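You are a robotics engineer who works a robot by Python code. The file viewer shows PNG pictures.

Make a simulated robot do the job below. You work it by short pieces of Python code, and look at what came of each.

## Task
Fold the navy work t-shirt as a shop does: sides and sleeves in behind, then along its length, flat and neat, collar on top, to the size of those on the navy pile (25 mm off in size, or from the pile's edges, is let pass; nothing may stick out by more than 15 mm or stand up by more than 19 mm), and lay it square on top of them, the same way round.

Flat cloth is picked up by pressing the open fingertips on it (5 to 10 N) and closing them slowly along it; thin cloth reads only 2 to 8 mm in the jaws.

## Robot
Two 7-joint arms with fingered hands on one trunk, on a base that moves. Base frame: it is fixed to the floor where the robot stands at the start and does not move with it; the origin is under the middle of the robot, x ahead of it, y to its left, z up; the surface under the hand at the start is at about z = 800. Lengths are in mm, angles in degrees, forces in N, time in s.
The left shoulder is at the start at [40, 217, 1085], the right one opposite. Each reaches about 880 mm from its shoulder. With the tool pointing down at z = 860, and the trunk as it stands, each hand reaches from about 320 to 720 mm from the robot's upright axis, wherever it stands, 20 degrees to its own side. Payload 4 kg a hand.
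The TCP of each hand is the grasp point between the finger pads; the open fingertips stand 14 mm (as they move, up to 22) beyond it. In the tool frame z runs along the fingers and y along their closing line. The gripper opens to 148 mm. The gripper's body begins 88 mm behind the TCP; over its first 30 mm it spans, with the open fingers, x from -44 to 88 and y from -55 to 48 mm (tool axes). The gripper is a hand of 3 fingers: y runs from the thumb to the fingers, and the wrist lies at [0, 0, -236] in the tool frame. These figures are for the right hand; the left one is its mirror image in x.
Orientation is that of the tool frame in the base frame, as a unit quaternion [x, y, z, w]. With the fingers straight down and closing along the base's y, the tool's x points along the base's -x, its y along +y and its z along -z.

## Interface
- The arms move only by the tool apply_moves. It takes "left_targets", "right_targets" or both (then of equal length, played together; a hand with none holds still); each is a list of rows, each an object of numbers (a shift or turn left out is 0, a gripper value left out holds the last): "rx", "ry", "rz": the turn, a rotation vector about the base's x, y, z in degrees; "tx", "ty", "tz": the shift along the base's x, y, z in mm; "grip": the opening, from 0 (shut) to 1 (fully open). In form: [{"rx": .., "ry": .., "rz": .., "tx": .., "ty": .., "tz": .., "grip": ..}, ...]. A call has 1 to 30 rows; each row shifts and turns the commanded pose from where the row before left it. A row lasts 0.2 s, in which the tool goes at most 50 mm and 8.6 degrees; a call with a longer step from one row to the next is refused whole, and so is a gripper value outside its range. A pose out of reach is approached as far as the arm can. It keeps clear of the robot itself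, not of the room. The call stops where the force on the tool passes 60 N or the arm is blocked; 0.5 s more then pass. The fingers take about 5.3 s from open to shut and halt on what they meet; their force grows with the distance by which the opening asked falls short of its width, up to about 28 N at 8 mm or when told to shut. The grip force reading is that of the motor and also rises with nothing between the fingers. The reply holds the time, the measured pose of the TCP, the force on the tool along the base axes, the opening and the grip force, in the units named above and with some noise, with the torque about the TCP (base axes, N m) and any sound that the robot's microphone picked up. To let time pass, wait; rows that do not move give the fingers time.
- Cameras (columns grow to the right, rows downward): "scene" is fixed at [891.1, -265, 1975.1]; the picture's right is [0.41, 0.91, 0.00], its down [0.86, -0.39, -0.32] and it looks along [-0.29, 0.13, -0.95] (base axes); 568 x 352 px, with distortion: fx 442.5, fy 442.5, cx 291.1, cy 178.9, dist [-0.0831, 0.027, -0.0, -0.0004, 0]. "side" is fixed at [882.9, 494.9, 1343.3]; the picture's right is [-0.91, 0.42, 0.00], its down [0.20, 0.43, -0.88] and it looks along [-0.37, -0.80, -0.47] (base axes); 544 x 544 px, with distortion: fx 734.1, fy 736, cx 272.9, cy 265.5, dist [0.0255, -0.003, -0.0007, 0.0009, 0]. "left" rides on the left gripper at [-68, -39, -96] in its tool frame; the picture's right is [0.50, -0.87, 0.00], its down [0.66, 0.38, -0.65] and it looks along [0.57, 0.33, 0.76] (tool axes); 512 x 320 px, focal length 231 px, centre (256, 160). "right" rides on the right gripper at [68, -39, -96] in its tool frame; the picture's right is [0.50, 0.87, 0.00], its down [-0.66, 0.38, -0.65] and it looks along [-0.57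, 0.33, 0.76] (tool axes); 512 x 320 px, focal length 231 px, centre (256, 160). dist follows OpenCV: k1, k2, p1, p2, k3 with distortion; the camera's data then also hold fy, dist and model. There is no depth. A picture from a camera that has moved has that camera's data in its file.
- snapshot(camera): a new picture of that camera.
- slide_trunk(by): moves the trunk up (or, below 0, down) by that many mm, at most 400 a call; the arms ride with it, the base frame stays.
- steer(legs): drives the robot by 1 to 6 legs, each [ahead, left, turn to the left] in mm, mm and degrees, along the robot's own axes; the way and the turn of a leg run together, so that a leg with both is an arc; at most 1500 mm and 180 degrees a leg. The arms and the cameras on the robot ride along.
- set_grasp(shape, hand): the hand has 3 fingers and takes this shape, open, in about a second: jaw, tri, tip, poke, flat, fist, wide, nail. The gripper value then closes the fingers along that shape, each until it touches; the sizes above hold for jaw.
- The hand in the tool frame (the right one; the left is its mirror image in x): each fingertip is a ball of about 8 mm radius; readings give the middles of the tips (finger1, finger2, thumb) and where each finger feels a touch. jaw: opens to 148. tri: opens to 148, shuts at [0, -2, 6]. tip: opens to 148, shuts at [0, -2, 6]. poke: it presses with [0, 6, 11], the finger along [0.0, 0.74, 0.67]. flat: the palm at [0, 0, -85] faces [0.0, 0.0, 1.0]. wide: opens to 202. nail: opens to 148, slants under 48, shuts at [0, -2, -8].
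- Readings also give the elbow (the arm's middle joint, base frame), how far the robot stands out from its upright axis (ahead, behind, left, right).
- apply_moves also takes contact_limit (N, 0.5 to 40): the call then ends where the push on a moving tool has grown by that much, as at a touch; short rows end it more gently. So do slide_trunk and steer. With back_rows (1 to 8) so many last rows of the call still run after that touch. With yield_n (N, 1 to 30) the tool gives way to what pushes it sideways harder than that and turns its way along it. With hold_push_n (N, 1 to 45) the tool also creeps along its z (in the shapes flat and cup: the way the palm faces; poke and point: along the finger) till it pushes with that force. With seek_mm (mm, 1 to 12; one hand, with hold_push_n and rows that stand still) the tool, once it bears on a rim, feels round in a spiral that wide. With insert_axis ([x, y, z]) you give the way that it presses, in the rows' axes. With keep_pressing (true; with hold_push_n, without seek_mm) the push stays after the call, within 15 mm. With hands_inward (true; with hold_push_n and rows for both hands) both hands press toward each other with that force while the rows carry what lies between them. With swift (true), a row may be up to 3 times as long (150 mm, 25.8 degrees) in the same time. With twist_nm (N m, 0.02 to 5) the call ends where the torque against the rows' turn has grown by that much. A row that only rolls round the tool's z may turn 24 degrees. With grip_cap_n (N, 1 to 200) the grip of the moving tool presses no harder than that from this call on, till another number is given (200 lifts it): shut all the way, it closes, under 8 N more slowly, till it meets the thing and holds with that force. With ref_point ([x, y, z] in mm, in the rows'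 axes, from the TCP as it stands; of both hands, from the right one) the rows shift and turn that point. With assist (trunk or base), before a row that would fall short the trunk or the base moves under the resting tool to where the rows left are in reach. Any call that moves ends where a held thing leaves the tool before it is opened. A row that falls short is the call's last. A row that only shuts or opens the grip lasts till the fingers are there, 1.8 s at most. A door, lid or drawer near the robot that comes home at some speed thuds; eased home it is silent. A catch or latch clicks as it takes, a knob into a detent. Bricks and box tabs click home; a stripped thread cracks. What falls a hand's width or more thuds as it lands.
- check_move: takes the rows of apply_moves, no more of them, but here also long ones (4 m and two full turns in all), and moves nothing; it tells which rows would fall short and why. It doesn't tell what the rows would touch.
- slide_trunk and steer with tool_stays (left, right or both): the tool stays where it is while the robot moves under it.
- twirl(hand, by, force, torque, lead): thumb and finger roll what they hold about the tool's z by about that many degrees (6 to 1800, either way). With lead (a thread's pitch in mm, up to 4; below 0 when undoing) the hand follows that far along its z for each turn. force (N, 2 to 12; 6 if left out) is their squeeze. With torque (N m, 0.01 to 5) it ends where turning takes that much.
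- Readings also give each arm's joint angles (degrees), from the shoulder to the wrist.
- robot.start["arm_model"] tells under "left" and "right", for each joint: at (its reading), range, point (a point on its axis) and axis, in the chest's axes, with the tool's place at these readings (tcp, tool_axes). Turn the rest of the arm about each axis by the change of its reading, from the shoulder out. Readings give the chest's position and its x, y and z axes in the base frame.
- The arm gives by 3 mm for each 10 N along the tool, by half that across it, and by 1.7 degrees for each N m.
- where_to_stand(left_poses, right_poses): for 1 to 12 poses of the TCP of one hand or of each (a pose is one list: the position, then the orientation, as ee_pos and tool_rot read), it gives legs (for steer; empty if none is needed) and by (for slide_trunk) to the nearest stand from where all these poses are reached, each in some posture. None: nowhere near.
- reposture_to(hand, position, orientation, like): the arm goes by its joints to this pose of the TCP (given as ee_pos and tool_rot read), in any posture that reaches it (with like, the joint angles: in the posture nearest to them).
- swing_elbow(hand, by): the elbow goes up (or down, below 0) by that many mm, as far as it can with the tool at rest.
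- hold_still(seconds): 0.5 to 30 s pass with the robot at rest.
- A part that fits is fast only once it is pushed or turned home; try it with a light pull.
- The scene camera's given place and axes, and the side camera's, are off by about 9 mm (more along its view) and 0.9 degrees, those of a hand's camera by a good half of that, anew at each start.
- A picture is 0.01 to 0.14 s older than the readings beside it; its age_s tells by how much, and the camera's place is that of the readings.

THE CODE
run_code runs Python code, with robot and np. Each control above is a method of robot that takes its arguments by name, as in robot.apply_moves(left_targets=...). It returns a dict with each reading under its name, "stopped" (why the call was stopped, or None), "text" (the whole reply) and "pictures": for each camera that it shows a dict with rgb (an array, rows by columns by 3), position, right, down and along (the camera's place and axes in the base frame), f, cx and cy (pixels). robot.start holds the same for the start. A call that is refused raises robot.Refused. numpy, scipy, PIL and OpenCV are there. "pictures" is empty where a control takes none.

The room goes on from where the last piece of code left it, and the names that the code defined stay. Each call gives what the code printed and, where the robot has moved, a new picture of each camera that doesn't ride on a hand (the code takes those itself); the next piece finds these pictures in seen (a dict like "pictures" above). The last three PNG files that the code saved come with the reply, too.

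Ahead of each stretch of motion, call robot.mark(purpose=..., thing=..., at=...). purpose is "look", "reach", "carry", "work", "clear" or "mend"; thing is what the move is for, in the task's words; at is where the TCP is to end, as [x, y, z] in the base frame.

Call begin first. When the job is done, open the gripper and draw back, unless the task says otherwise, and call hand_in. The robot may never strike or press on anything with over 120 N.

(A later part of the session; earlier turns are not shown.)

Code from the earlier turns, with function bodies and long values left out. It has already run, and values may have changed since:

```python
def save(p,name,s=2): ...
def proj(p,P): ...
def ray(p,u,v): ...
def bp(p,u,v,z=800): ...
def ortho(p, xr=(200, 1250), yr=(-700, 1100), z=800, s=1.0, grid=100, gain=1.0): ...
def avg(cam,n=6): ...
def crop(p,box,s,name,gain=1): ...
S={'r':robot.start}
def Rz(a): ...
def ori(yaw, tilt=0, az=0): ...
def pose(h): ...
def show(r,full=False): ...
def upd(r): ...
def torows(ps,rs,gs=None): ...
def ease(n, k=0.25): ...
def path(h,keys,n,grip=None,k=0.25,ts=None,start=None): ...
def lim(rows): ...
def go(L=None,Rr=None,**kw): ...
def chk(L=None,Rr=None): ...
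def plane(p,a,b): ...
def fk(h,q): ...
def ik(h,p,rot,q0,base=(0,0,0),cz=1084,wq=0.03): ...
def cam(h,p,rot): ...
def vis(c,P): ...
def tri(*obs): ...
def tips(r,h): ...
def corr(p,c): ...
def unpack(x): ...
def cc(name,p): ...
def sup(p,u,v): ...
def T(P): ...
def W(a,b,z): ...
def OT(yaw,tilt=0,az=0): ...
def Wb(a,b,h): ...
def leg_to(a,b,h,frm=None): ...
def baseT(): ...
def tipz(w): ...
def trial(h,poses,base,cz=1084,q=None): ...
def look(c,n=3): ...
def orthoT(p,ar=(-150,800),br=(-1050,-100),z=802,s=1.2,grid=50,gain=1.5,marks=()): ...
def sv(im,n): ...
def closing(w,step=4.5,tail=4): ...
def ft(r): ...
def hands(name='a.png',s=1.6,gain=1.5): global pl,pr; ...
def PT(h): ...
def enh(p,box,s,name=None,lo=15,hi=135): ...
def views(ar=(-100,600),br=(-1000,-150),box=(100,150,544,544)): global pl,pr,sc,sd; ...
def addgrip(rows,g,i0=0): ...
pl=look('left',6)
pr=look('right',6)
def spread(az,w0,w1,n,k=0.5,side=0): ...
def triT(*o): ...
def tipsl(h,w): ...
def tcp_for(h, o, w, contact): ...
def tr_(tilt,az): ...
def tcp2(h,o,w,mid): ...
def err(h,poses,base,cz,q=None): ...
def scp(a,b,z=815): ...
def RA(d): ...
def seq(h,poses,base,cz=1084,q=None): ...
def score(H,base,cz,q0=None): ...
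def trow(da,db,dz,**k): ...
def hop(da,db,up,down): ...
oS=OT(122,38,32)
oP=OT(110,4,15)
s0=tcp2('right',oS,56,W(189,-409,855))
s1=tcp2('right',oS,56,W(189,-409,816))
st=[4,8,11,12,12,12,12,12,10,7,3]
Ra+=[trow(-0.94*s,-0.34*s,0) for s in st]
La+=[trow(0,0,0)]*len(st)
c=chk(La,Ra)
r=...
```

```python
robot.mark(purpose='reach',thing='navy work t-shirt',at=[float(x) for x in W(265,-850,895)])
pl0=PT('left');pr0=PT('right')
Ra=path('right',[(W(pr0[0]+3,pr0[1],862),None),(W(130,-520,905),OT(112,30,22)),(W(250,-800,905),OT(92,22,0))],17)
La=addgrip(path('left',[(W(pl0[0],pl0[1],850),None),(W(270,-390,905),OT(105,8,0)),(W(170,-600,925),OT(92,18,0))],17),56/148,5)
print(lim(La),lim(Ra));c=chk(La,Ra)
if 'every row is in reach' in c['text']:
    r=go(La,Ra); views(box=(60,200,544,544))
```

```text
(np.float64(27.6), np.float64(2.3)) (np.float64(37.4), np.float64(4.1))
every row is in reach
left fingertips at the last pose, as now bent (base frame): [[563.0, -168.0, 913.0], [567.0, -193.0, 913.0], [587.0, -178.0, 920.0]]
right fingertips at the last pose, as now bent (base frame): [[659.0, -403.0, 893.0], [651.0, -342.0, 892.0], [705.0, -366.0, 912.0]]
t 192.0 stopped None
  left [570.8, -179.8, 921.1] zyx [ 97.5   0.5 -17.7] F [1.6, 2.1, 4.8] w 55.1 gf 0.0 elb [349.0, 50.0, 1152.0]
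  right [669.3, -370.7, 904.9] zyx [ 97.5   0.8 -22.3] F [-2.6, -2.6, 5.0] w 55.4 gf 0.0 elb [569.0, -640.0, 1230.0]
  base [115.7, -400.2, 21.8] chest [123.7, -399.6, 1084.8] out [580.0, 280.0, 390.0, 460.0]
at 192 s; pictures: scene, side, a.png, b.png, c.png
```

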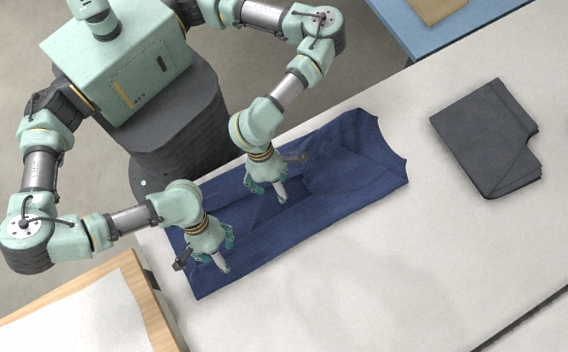

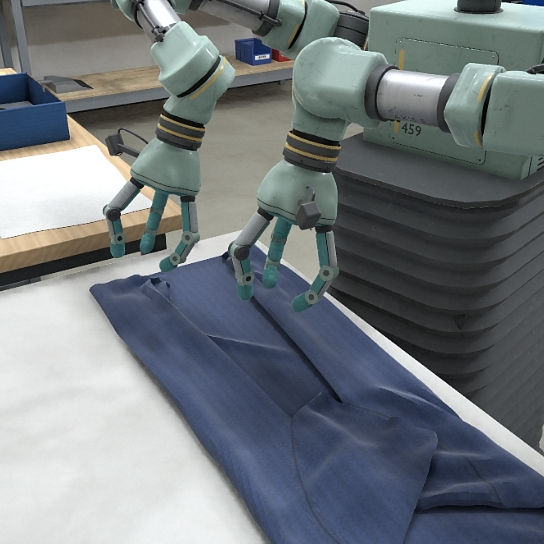

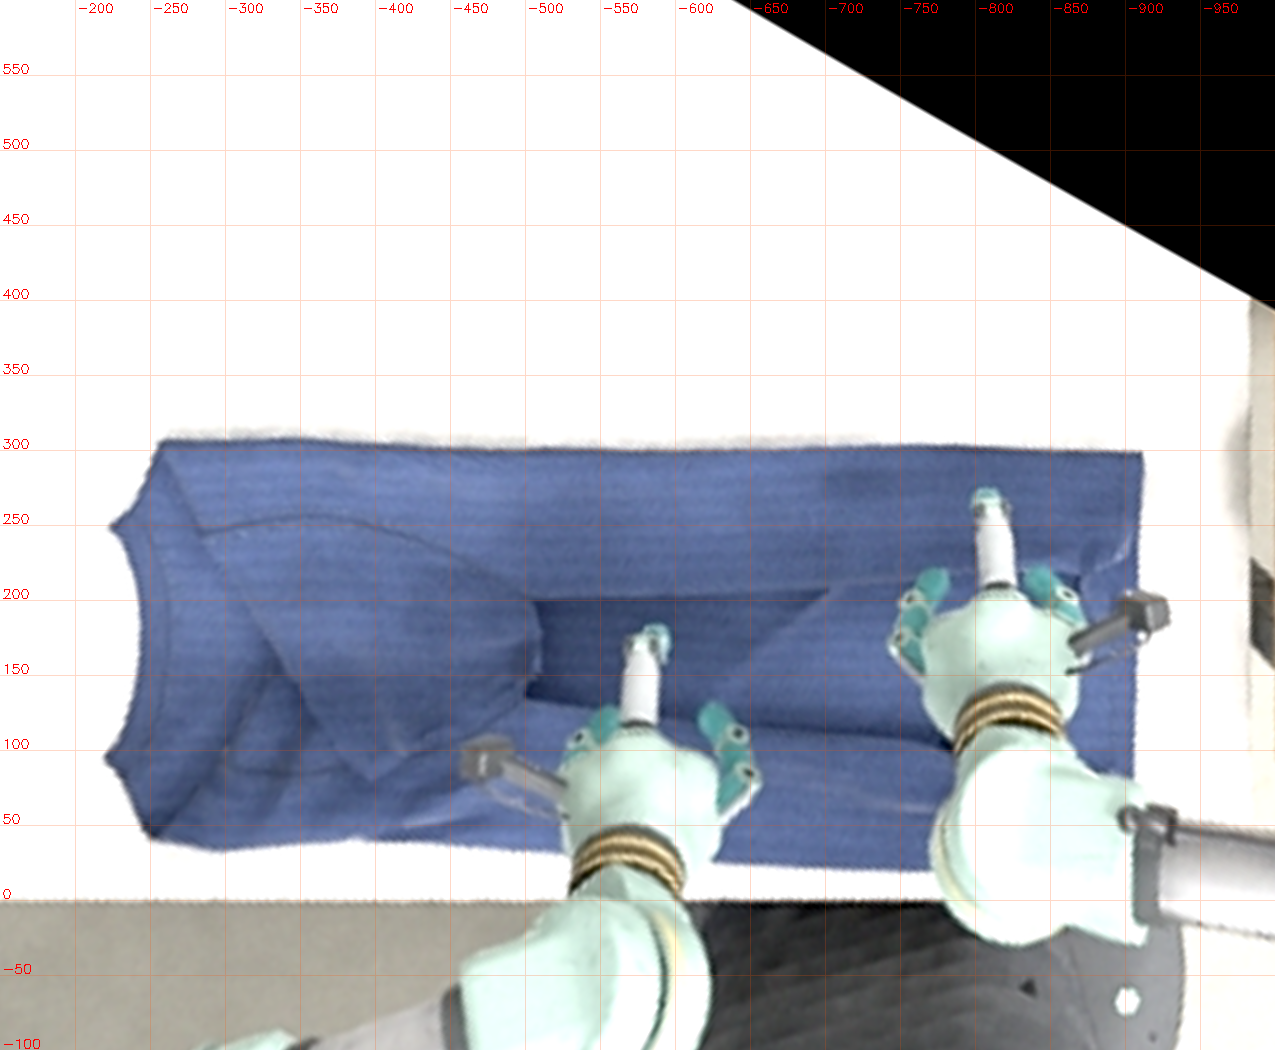

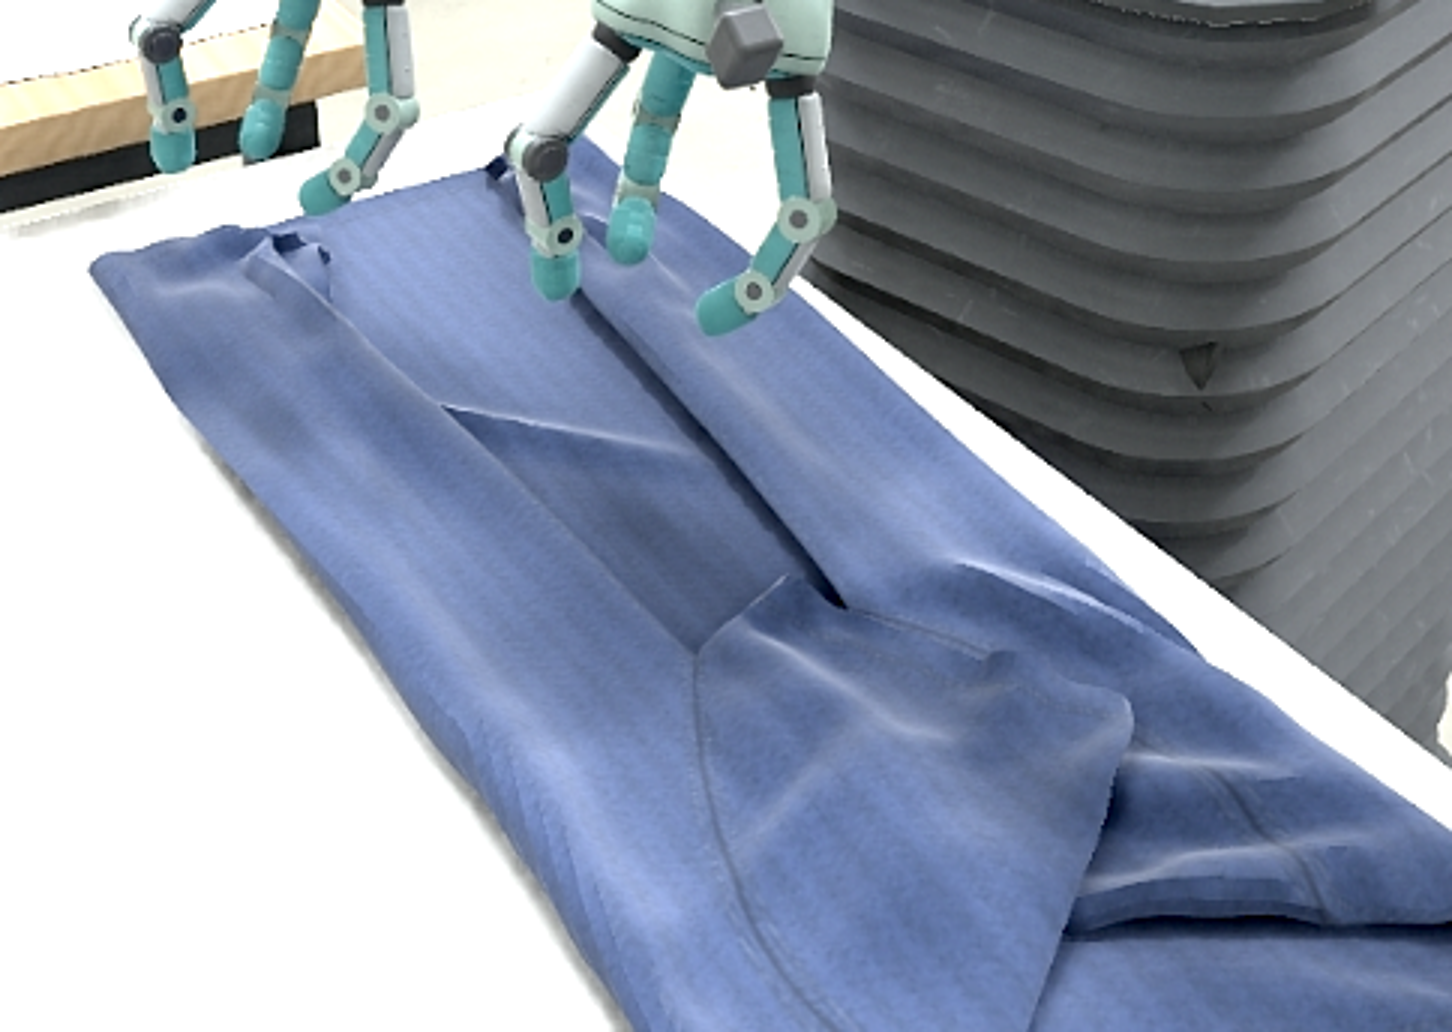

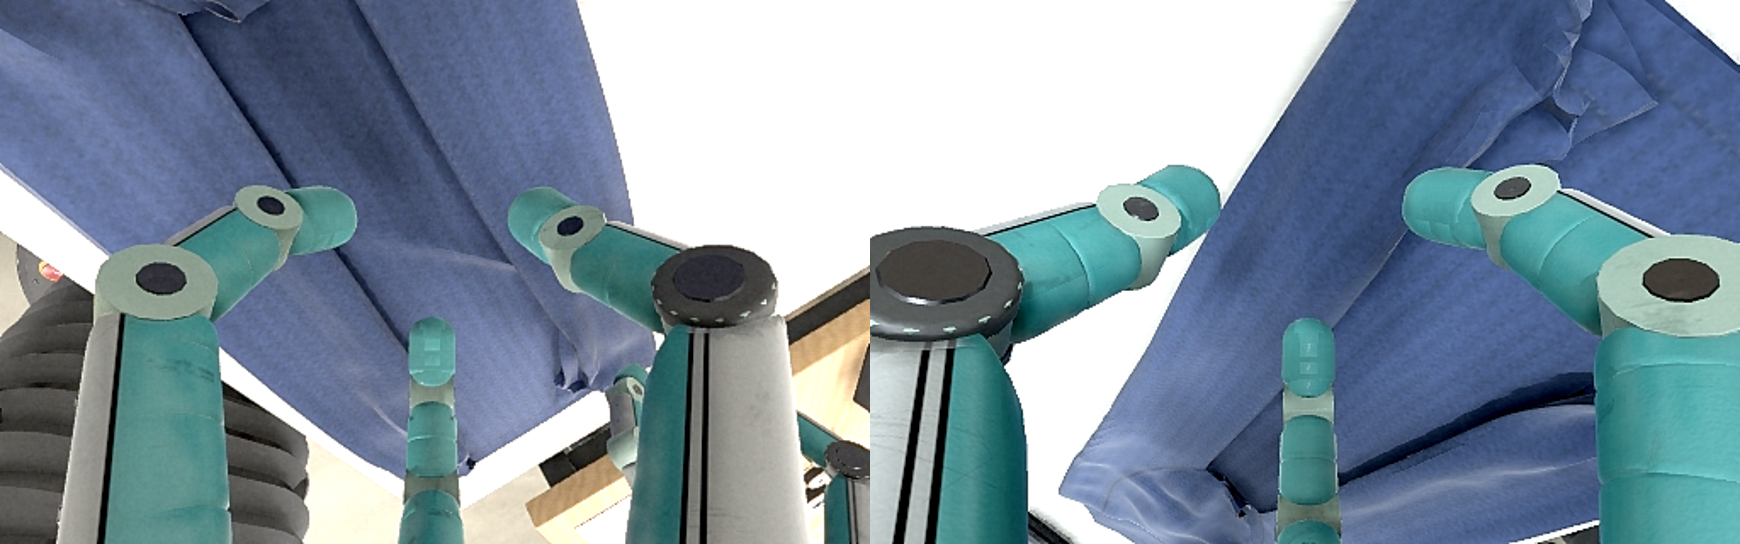

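```python
oH=OT(90,20,0)
mL=(51,-861);mR=(272,-868)
pLh=tcp2('left',oH,56,W(*mL,826));pRh=tcp2('right',oH,56,W(*mR,826))
La=path('left',[(pLh+[0,25,45],oH),(pLh,oH)],12)
Ra=path('right',[(pRh+[0,5,35],oH),(pRh,oH)],12)
print(lim(La),lim(Ra));c=chk(La,Ra)
if 'every row is in reach' in c['text']:
    robot.mark(purpose='reach',thing='navy work t-shirt',at=[float(x) for x in pLh])
    r=go(La,Ra); print(r['left_joint angles'],r['right_joint angles']); views(ar=(-50,400),br=(-1000,-600),box=(60,200,330,400))
```

```text
(np.float64(39.4), np.float64(0.4)) (np.float64(15.1), np.float64(0.5))
every row is in reach
left fingertips at the last pose, as now bent (base frame): [[474.0, -420.0, 834.0], [480.0, -482.0, 834.0], [528.0, -446.0, 853.0]]
right fingertips at the last pose, as now bent (base frame): [[701.0, -467.0, 834.0], [695.0, -406.0, 833.0], [749.0, -431.0, 852.0]]
t 195.0 stopped None
  left [492.3, -450.4, 845.8] zyx [ 95.8   0.3 -19.8] F [0.8, 2.2, 4.9] w 55.1 gf 0.0 elb [441.0, -184.0, 1114.0]
  right [713.4, -435.3, 845.6] zyx [ 95.8   0.3 -19.8] F [-2.5, -1.9, 5.1] w 55.4 gf 0.1 elb [573.0, -690.0, 1186.0]
  base [115.7, -400.2, 21.8] chest [123.9, -401.5, 1084.2] out [600.0, 280.0, 280.0, 520.0]
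[95.5, -16.8, -96.6, 108.6, -140.0, 105.6, 77.6] [113.8, 40.8, -127.3, 111.3, -122.7, 73.4, 67.9]
at 195 s; pictures: scene, side, a.png, b.png, c.png
```

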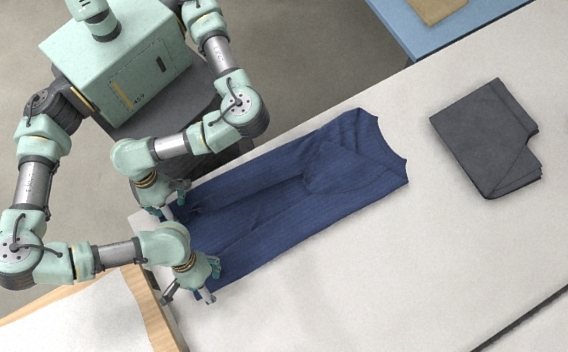

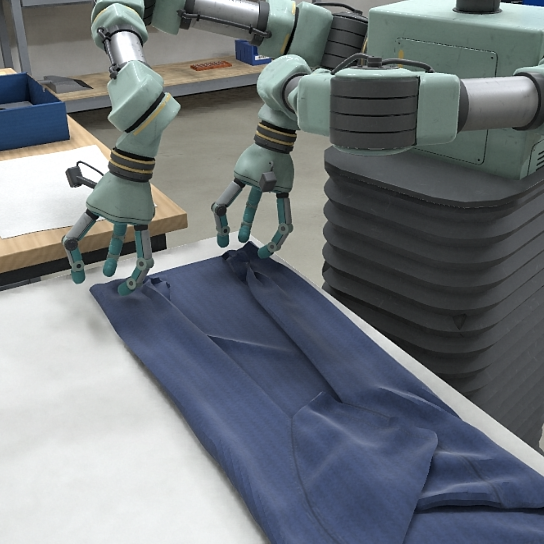

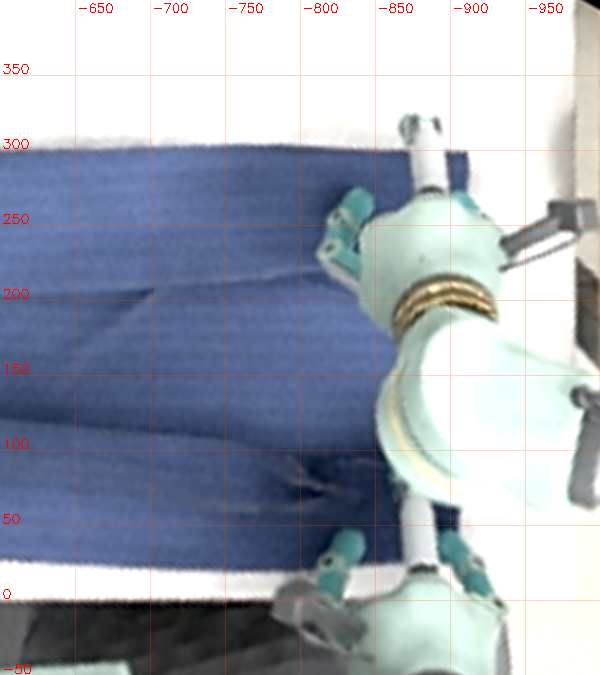

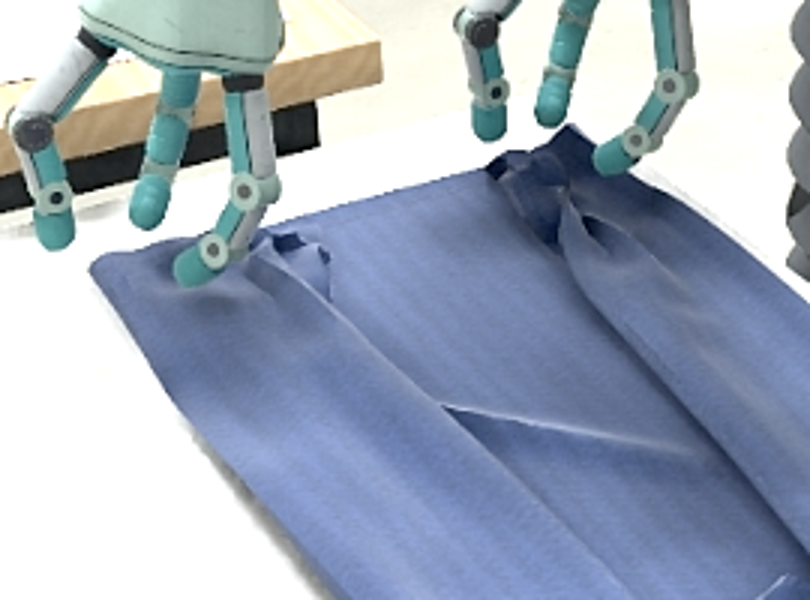

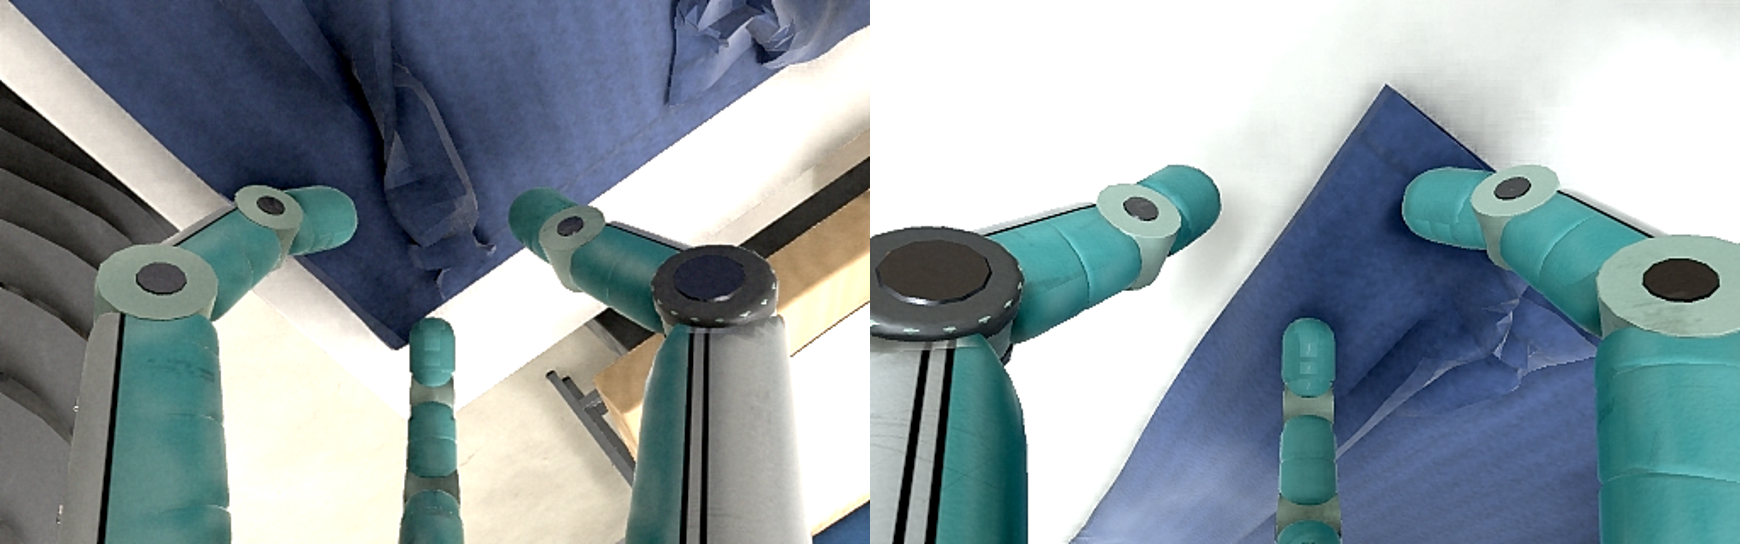

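```python
tl=[T(x) for x in tips(S['r'],'left')];tr=[T(x) for x in tips(S['r'],'right')]
print(np.round(tl),np.round(tr))
sv(orthoT(pl,(0,140),(-940,-790),z=805,s=6,grid=10,gain=1.8,marks=tl),'a.png')
sv(orthoT(pr,(190,330),(-940,-790),z=807,s=6,grid=10,gain=1.5,marks=tr),'b.png')
```

```text
[[  50. -831.  834.]
 [  51. -893.  834.]
 [ 102. -862.  853.]] [[ 273. -900.  834.]
 [ 272. -837.  833.]
 [ 322. -867.  852.]]
at 195 s; pictures: a.png, b.png
```

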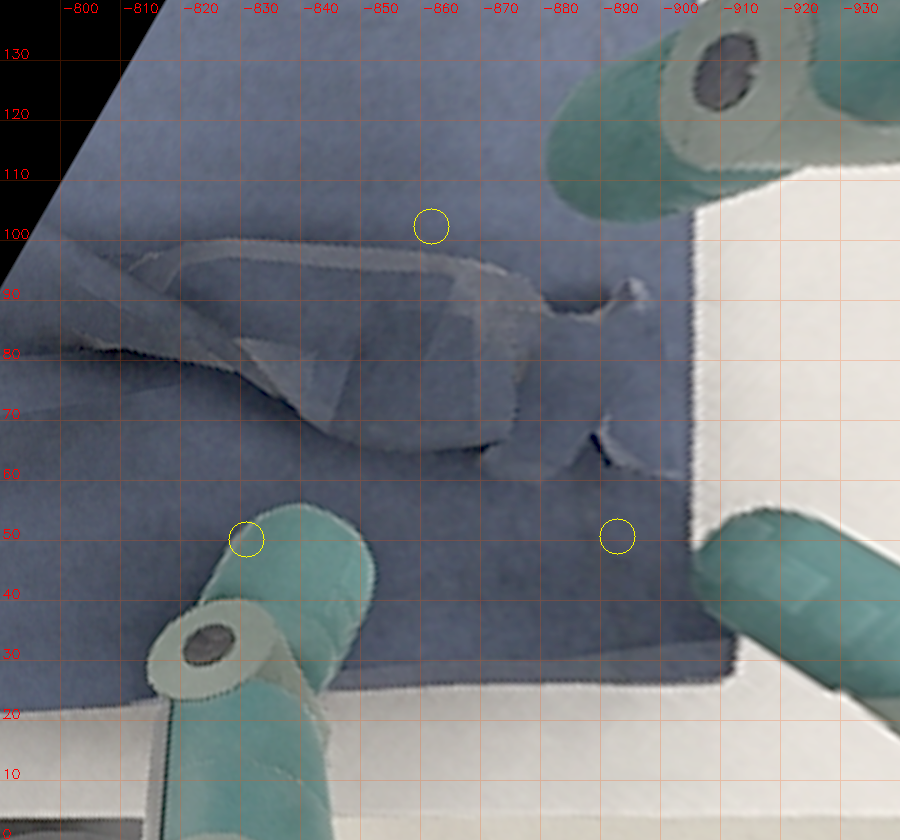

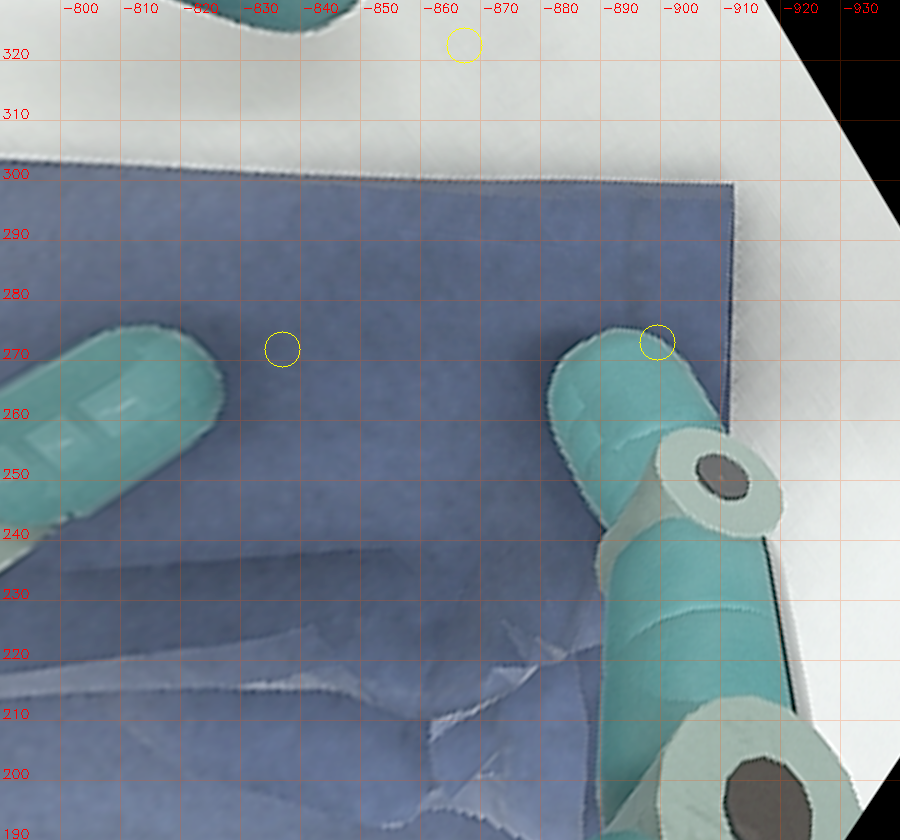

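```python
robot.mark(purpose='reach',thing='navy work t-shirt',at=[float(x) for x in pLh-[0,0,23]])
La=[trow(-1,0,-7),trow(-1.5,0,-9),trow(0,0,-6),trow(0,0,-3.5),trow(0,0,-1.5),trow(0,0,0),trow(0,0,0)]
Ra=[trow(0,1,-7),trow(0,1.5,-9),trow(0,0,-6),trow(0,0,-3.5),trow(0,0,-1.5),trow(0,0,0),trow(0,0,0)]
r=go(La,Ra); ft(r)
print(np.round([T(x) for x in tips(r,'left')],1),np.round([T(x) for x in tips(r,'right')],1))
print([l for l in r['text'].split('\n') if 'touch' in l or 'feel' in l])
```

```text
t 197.0 stopped None
  left [488.7, -451.3, 823.3] zyx [ 95.7   0.2 -19.9] F [0.8, 2.0, 17.5] w 54.1 gf 0.1 elb [442.0, -186.0, 1098.0]
  right [712.4, -432.1, 822.8] zyx [ 95.8   0.1 -19.8] F [-3.0, -2.7, 13.3] w 55.4 gf 0.1 elb [579.0, -685.0, 1170.0]
  base [115.7, -400.2, 21.8] chest [121.7, -401.4, 1084.3] out [600.0, 280.0, 280.0, 510.0]
['left_finger_force: 0.1', 'left_fingertips: [[-30.8, 17.2, 6.1], [31.9, 17.3, 6.2], [0.3, -36.7, 5.8]]', 'right_finger_force: 0.1', 'right_fingertips: [[30.8, 16.7, 5.5], [-29.3, 17.5, 4.2], [-0.8, -35.3, 5.6]]']
[[  48.  -831.7  811.6]
 [  48.  -894.4  811.7]
 [  98.6 -862.6  830.3]] [[ 273.  -895.9  812. ]
 [ 271.5 -835.8  812.9]
 [ 321.8 -864.1  829.5]]
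[]
at 197 s; pictures: scene, side
```

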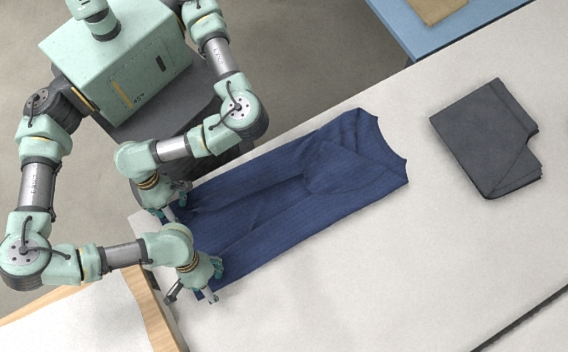

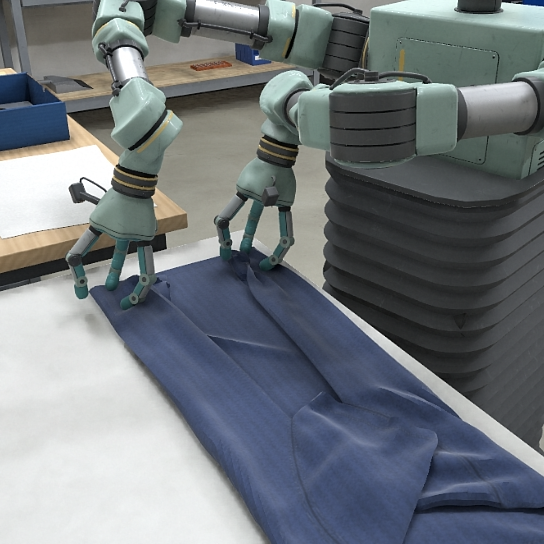

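```python
robot.mark(purpose='work',thing='navy work t-shirt',at=[float(x) for x in W(55,-842,820)])
def pinch_rows(w0,db,da,dz,n=11,tail=4):
    rows=[]
    for i in range(1,n+1):
        w=w0-(w0-12)*i/n
        rows.append(trow(da/n,db/n,dz/n,grip=w/148))
    rows+=[trow(0,0,0,grip=0) for _ in range(tail)]
    return rows
La=pinch_rows(56,19,-9,-3.0);Ra=pinch_rows(56,19,-9,-3.8)
r=go(La,Ra,hold_push_n=14,insert_axis=[0,0,-1]); ft(r)
views(ar=(-50,400),br=(-1000,-600),box=(60,200,330,400))
```

```text
t 200.4 stopped None
  left [478.6, -434.0, 814.0] zyx [ 95.7   0.1 -20.3] F [2.5, 0.3, 14.3] w 20.8 gf 27.5 elb [442.0, -172.0, 1094.0]
  right [702.5, -415.3, 812.0] zyx [ 95.7   0.1 -20.1] F [-1.4, -4.3, 13.6] w 22.8 gf 28.1 elb [585.0, -668.0, 1164.0]
  base [115.7, -400.2, 21.8] chest [122.5, -401.8, 1084.3] out [580.0, 280.0, 280.0, 500.0]
['left_finger_force: 27.5', 'left_fingertips: [[-8.5, 3.7, 1.0], [8.7, 2.7, 0.8], [-0.2, -12.9, 2.8]]', 'right_finger_force: 28.1', 'right_fingertips: [[7.6, 1.3, 0.3], [-9.2, 1.2, -0.1], [-0.2, -11.5, 0.5]]']
at 200 s; pictures: scene, side, a.png, b.png, c.png
```

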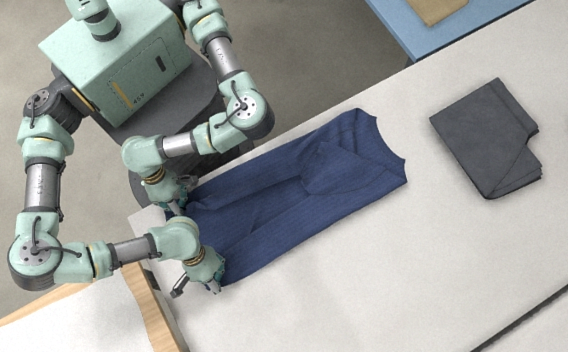

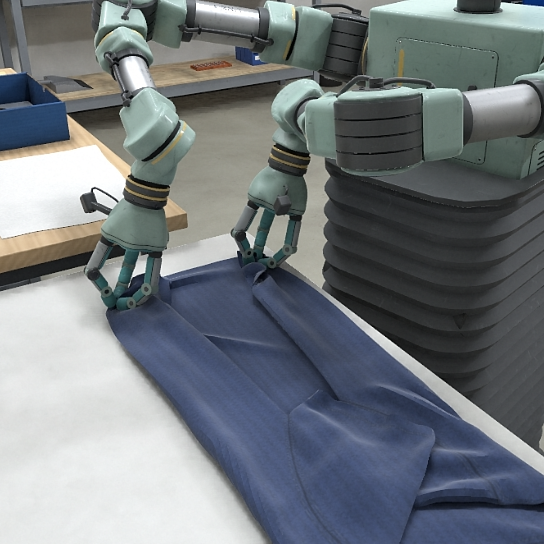

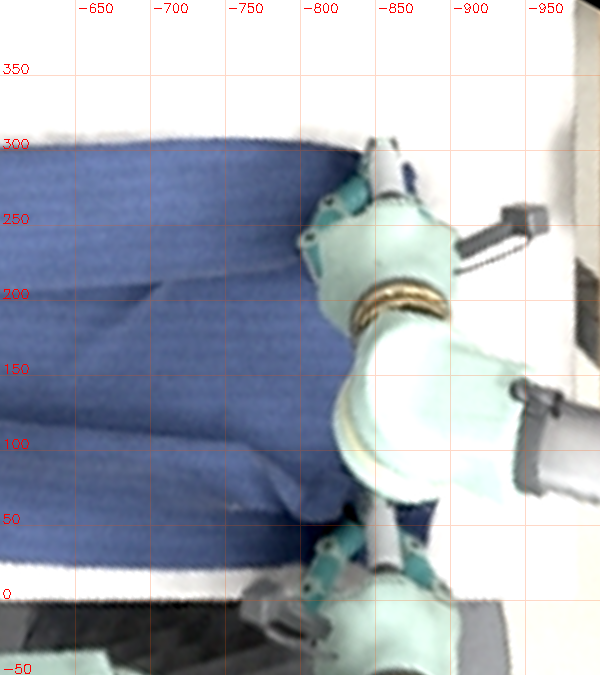

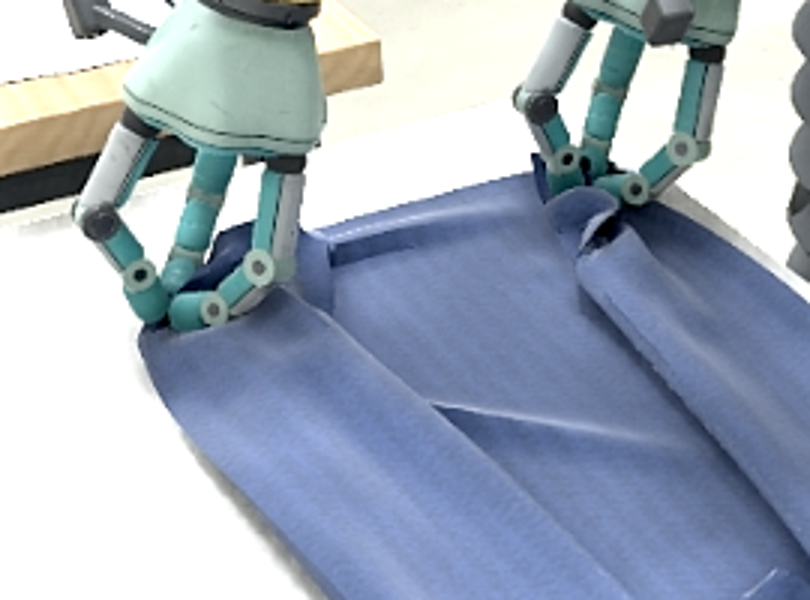

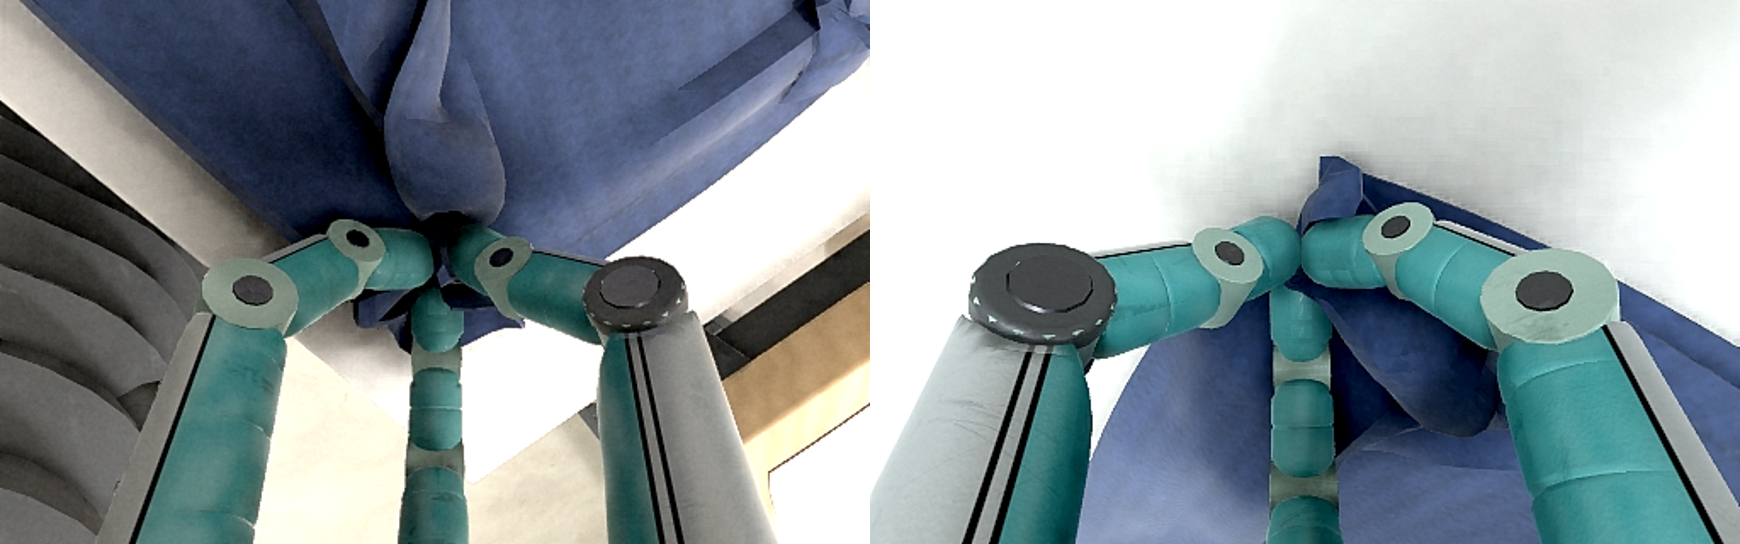

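```python
print(PT('left'),PT('right'))
robot.mark(purpose='work',thing='navy work t-shirt',at=[float(x) for x in W(57,-760,900)])
La=path('left',[(W(54,-838,832),oH),(W(56,-760,902),OT(90,17,0))],8)
Ra=path('right',[(W(279,-841,831),oH),(W(281,-763,902),OT(90,17,0))],8)
print(lim(La),lim(Ra));c=chk(La,Ra)
if 'every row is in reach' in c['text']:
    r=go(La,Ra); ft(r); views(box=(60,120,544,544))
```

```text
[  53.78847272 -844.21305161  814.        ] [ 278.44621002 -847.34371789  812.        ]
(np.float64(19.8), np.float64(0.5)) (np.float64(20.1), np.float64(0.5))
every row is in reach
left fingertips at the last pose, as now bent (base frame): [[469.0, -340.0, 897.0], [471.0, -357.0, 897.0], [486.0, -347.0, 899.0]]
right fingertips at the last pose, as now bent (base frame): [[696.0, -339.0, 897.0], [694.0, -322.0, 897.0], [708.0, -329.0, 900.0]]
t 202.5 stopped None
  left [472.9, -349.0, 898.7] zyx [ 95.4  -0.3 -16.7] F [1.4, 2.1, 4.4] w 20.5 gf 27.8 elb [420.0, -80.0, 1154.0]
  right [696.6, -331.3, 897.3] zyx [ 95.7  -0.1 -16.7] F [-1.8, -2.0, 3.6] w 22.1 gf 27.9 elb [580.0, -602.0, 1211.0]
  base [115.7, -400.2, 21.8] chest [123.9, -400.2, 1084.2] out [610.0, 280.0, 280.0, 430.0]
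['left_finger_force: 27.8', 'left_fingertips: [[-8.0, 4.3, 0.5], [8.5, 3.1, 0.9], [0.6, -12.6, 3.0]]', 'right_finger_force: 27.9', 'right_fingertips: [[7.7, 1.5, 0.2], [-9.2, 1.2, -0.1], [-0.3, -11.2, 1.7]]']
at 203 s; pictures: scene, side, a.png, b.png, c.png
```

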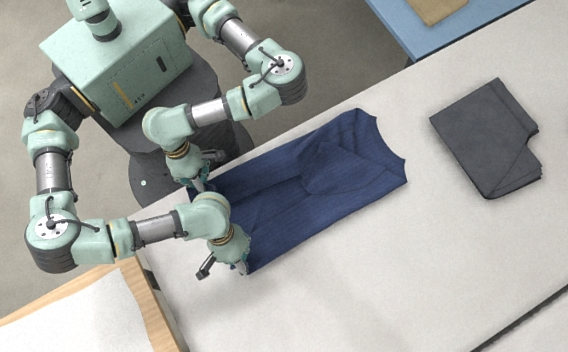

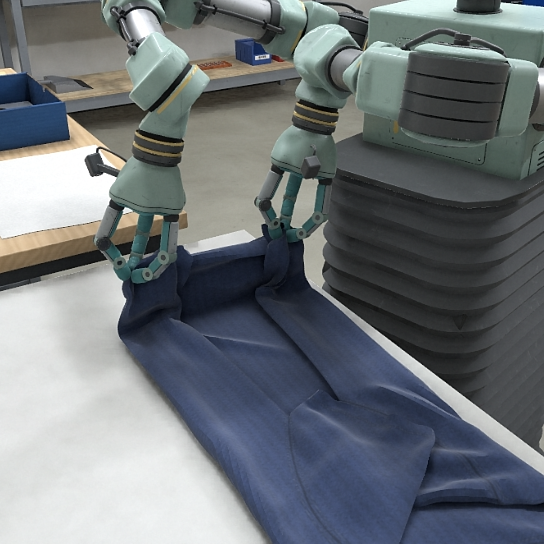

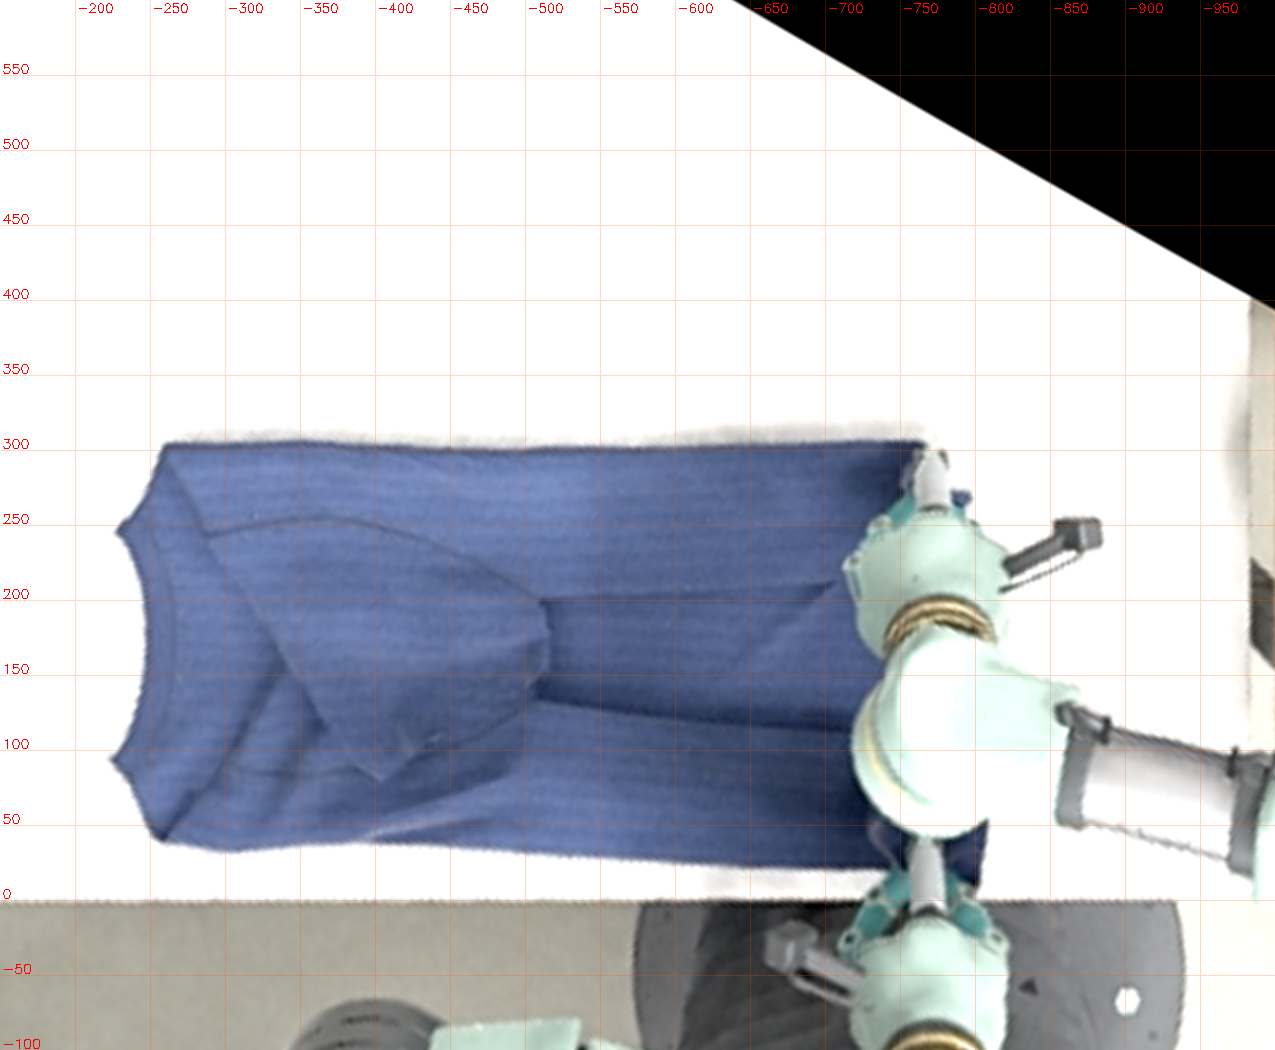

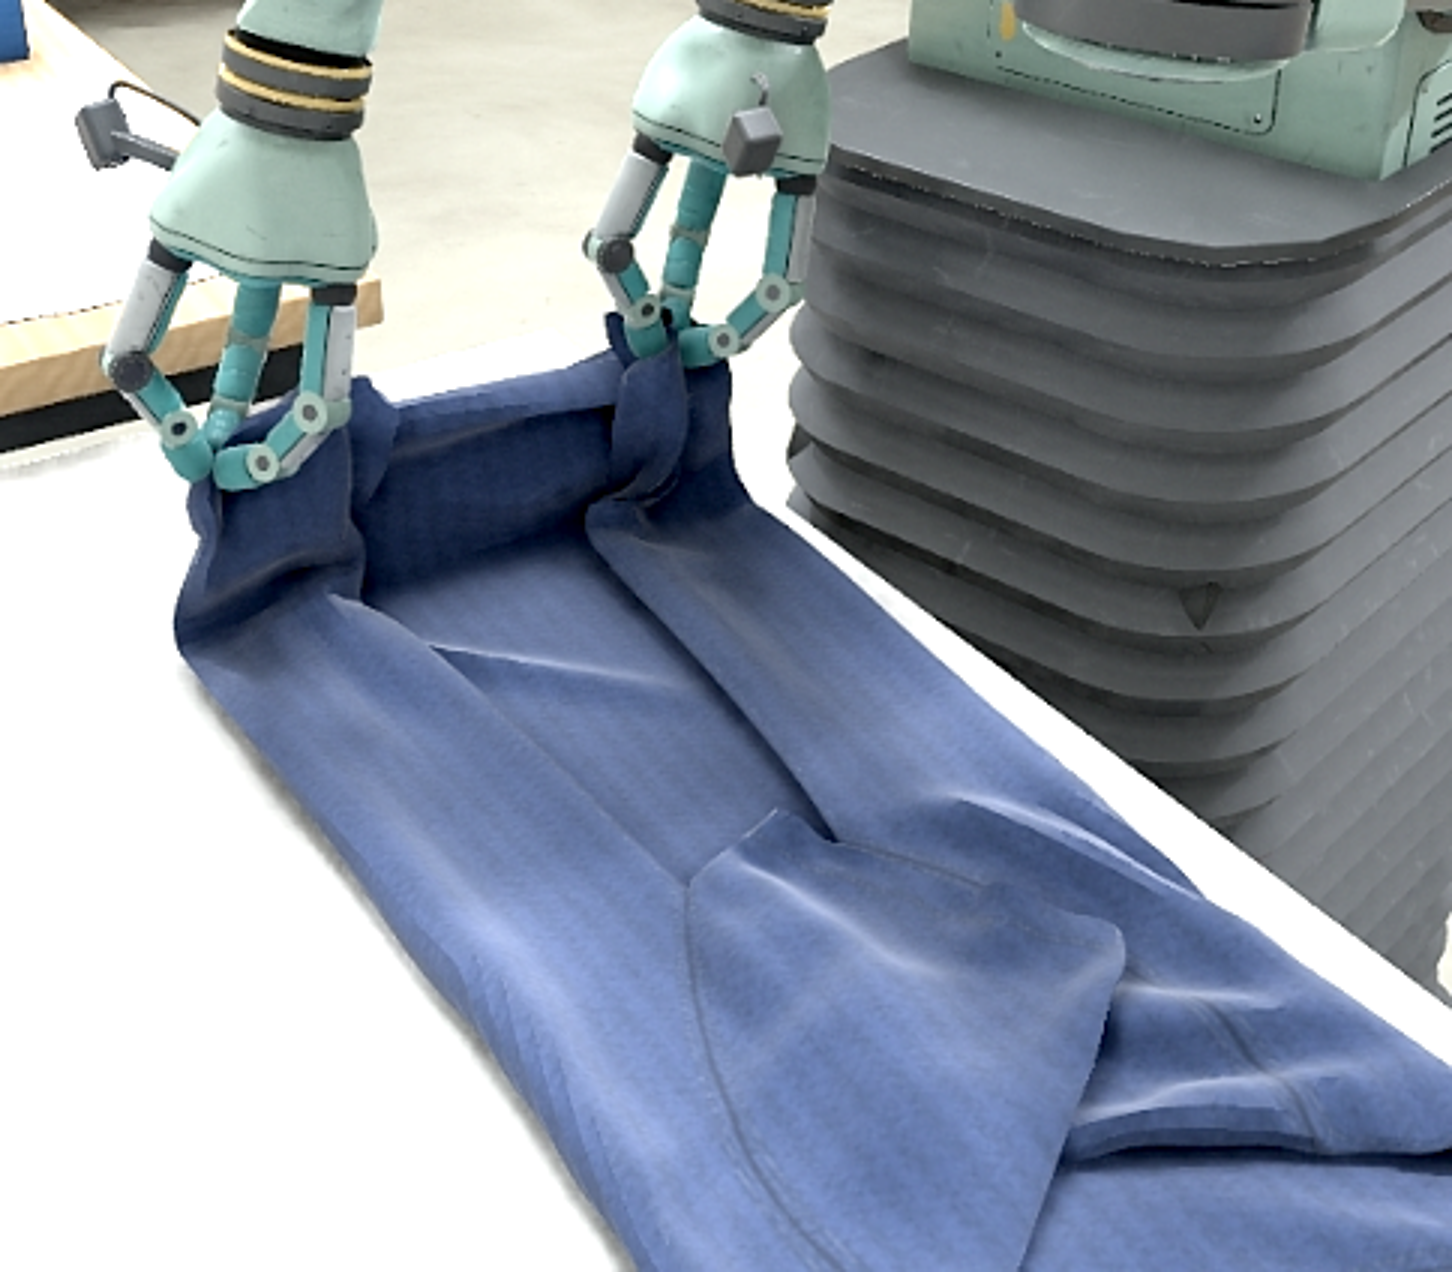

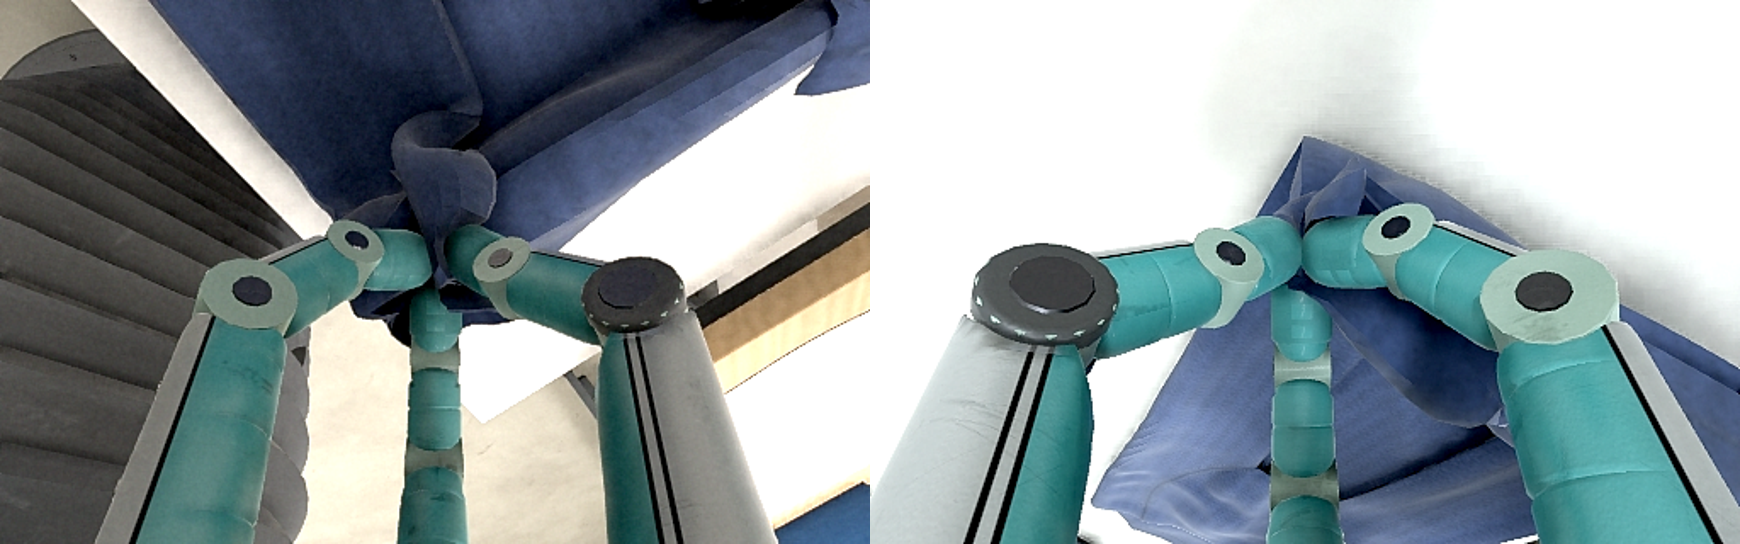

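```python
robot.mark(purpose='work',thing='navy work t-shirt',at=[float(x) for x in W(61,-572,1040)])
oA=OT(90,20,0)
La=path('left',[(W(59,-640,1005),OT(90,19,0)),(W(61,-572,1040),oA)],11)
Ra=path('right',[(W(284,-643,1005),OT(90,19,0)),(W(286,-575,1040),oA)],11)
print(lim(La),lim(Ra));c=chk(La,Ra)
if 'every row is in reach' in c['text']:
    r=go(La,Ra)
    oe=RA(-40)*OT(90,18,0);om=RA(-20)*OT(90,19,0)
    H2={'left':[((61,-572,1040),oA),((65,-450,930),om),((68,-335,835),oe)],'right':[((286,-575,1040),oA),((290,-453,930),om),((292,-338,835),oe)]}
    for base in [(-290,-530,30),(-285,-545,32),(-285,-500,26),(-280,-520,28)]:
        print(base,score(H2,base,1084)[:2],[seq(h,H2[h],base)[0][i][1] for h in H2 for i in (0,2)])
    views(box=(60,60,544,544))
```

```text
(np.float64(26.5), np.float64(0.4)) (np.float64(26.8), np.float64(0.4))
every row is in reach
left fingertips at the last pose, as now bent (base frame): [[455.0, -154.0, 1037.0], [457.0, -170.0, 1038.0], [471.0, -160.0, 1041.0]]
right fingertips at the last pose, as now bent (base frame): [[682.0, -151.0, 1040.0], [681.0, -134.0, 1040.0], [694.0, -142.0, 1042.0]]
t 206.3 stopped None
  left [459.2, -161.9, 1039.5] zyx [ 95.6   0.2 -19.9] F [1.3, 2.2, 4.2] w 20.5 gf 28.2 elb [276.0, 86.0, 1228.0]
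  right [683.6, -142.4, 1040.7] zyx [ 95.6   0.  -20. ] F [-2.2, -2.1, 3.8] w 22.1 gf 28.0 elb [511.0, -419.0, 1259.0]
  base [115.7, -400.1, 21.8] chest [123.1, -398.3, 1084.2] out [670.0, 280.0, 460.0, 280.0]
(-290, -530, 30) (0, np.float64(6.0)) [[119, -17, -77, 101, -116, 107, 57], [67, 37, -75, 118, -112, 68, 32], [140, 52, -124, 113, -111, 101, 52], [96, -14, -140, 39, -114, 120, 26]]
(-285, -545, 32) (0, np.float64(6.0)) [[119, -16, -77, 103, -116, 107, 57], [67, 37, -74, 116, -110, 69, 28], [141, 52, -125, 114, -112, 102, 54], [95, -13, -141, 37, -114, 121, 26]]
(-285, -500, 26) (0, np.float64(4.0)) [[120, -19, -77, 99, -116, 109, 61], [67, 39, -76, 124, -118, 66, 43], [139, 51, -123, 113, -111, 99, 49], [98, -13, -139, 47, -114, 117, 31]]
(-280, -520, 28) (0, np.float64(6.0)) [[119, -17, -77, 102, -116, 108, 60], [66, 40, -75, 122, -114, 66, 38], [139, 51, -123, 114, -111, 100, 52], [97, -14, -139, 43, -113, 119, 29]]
at 206 s; pictures: scene, side, a.png, b.png, c.png
```

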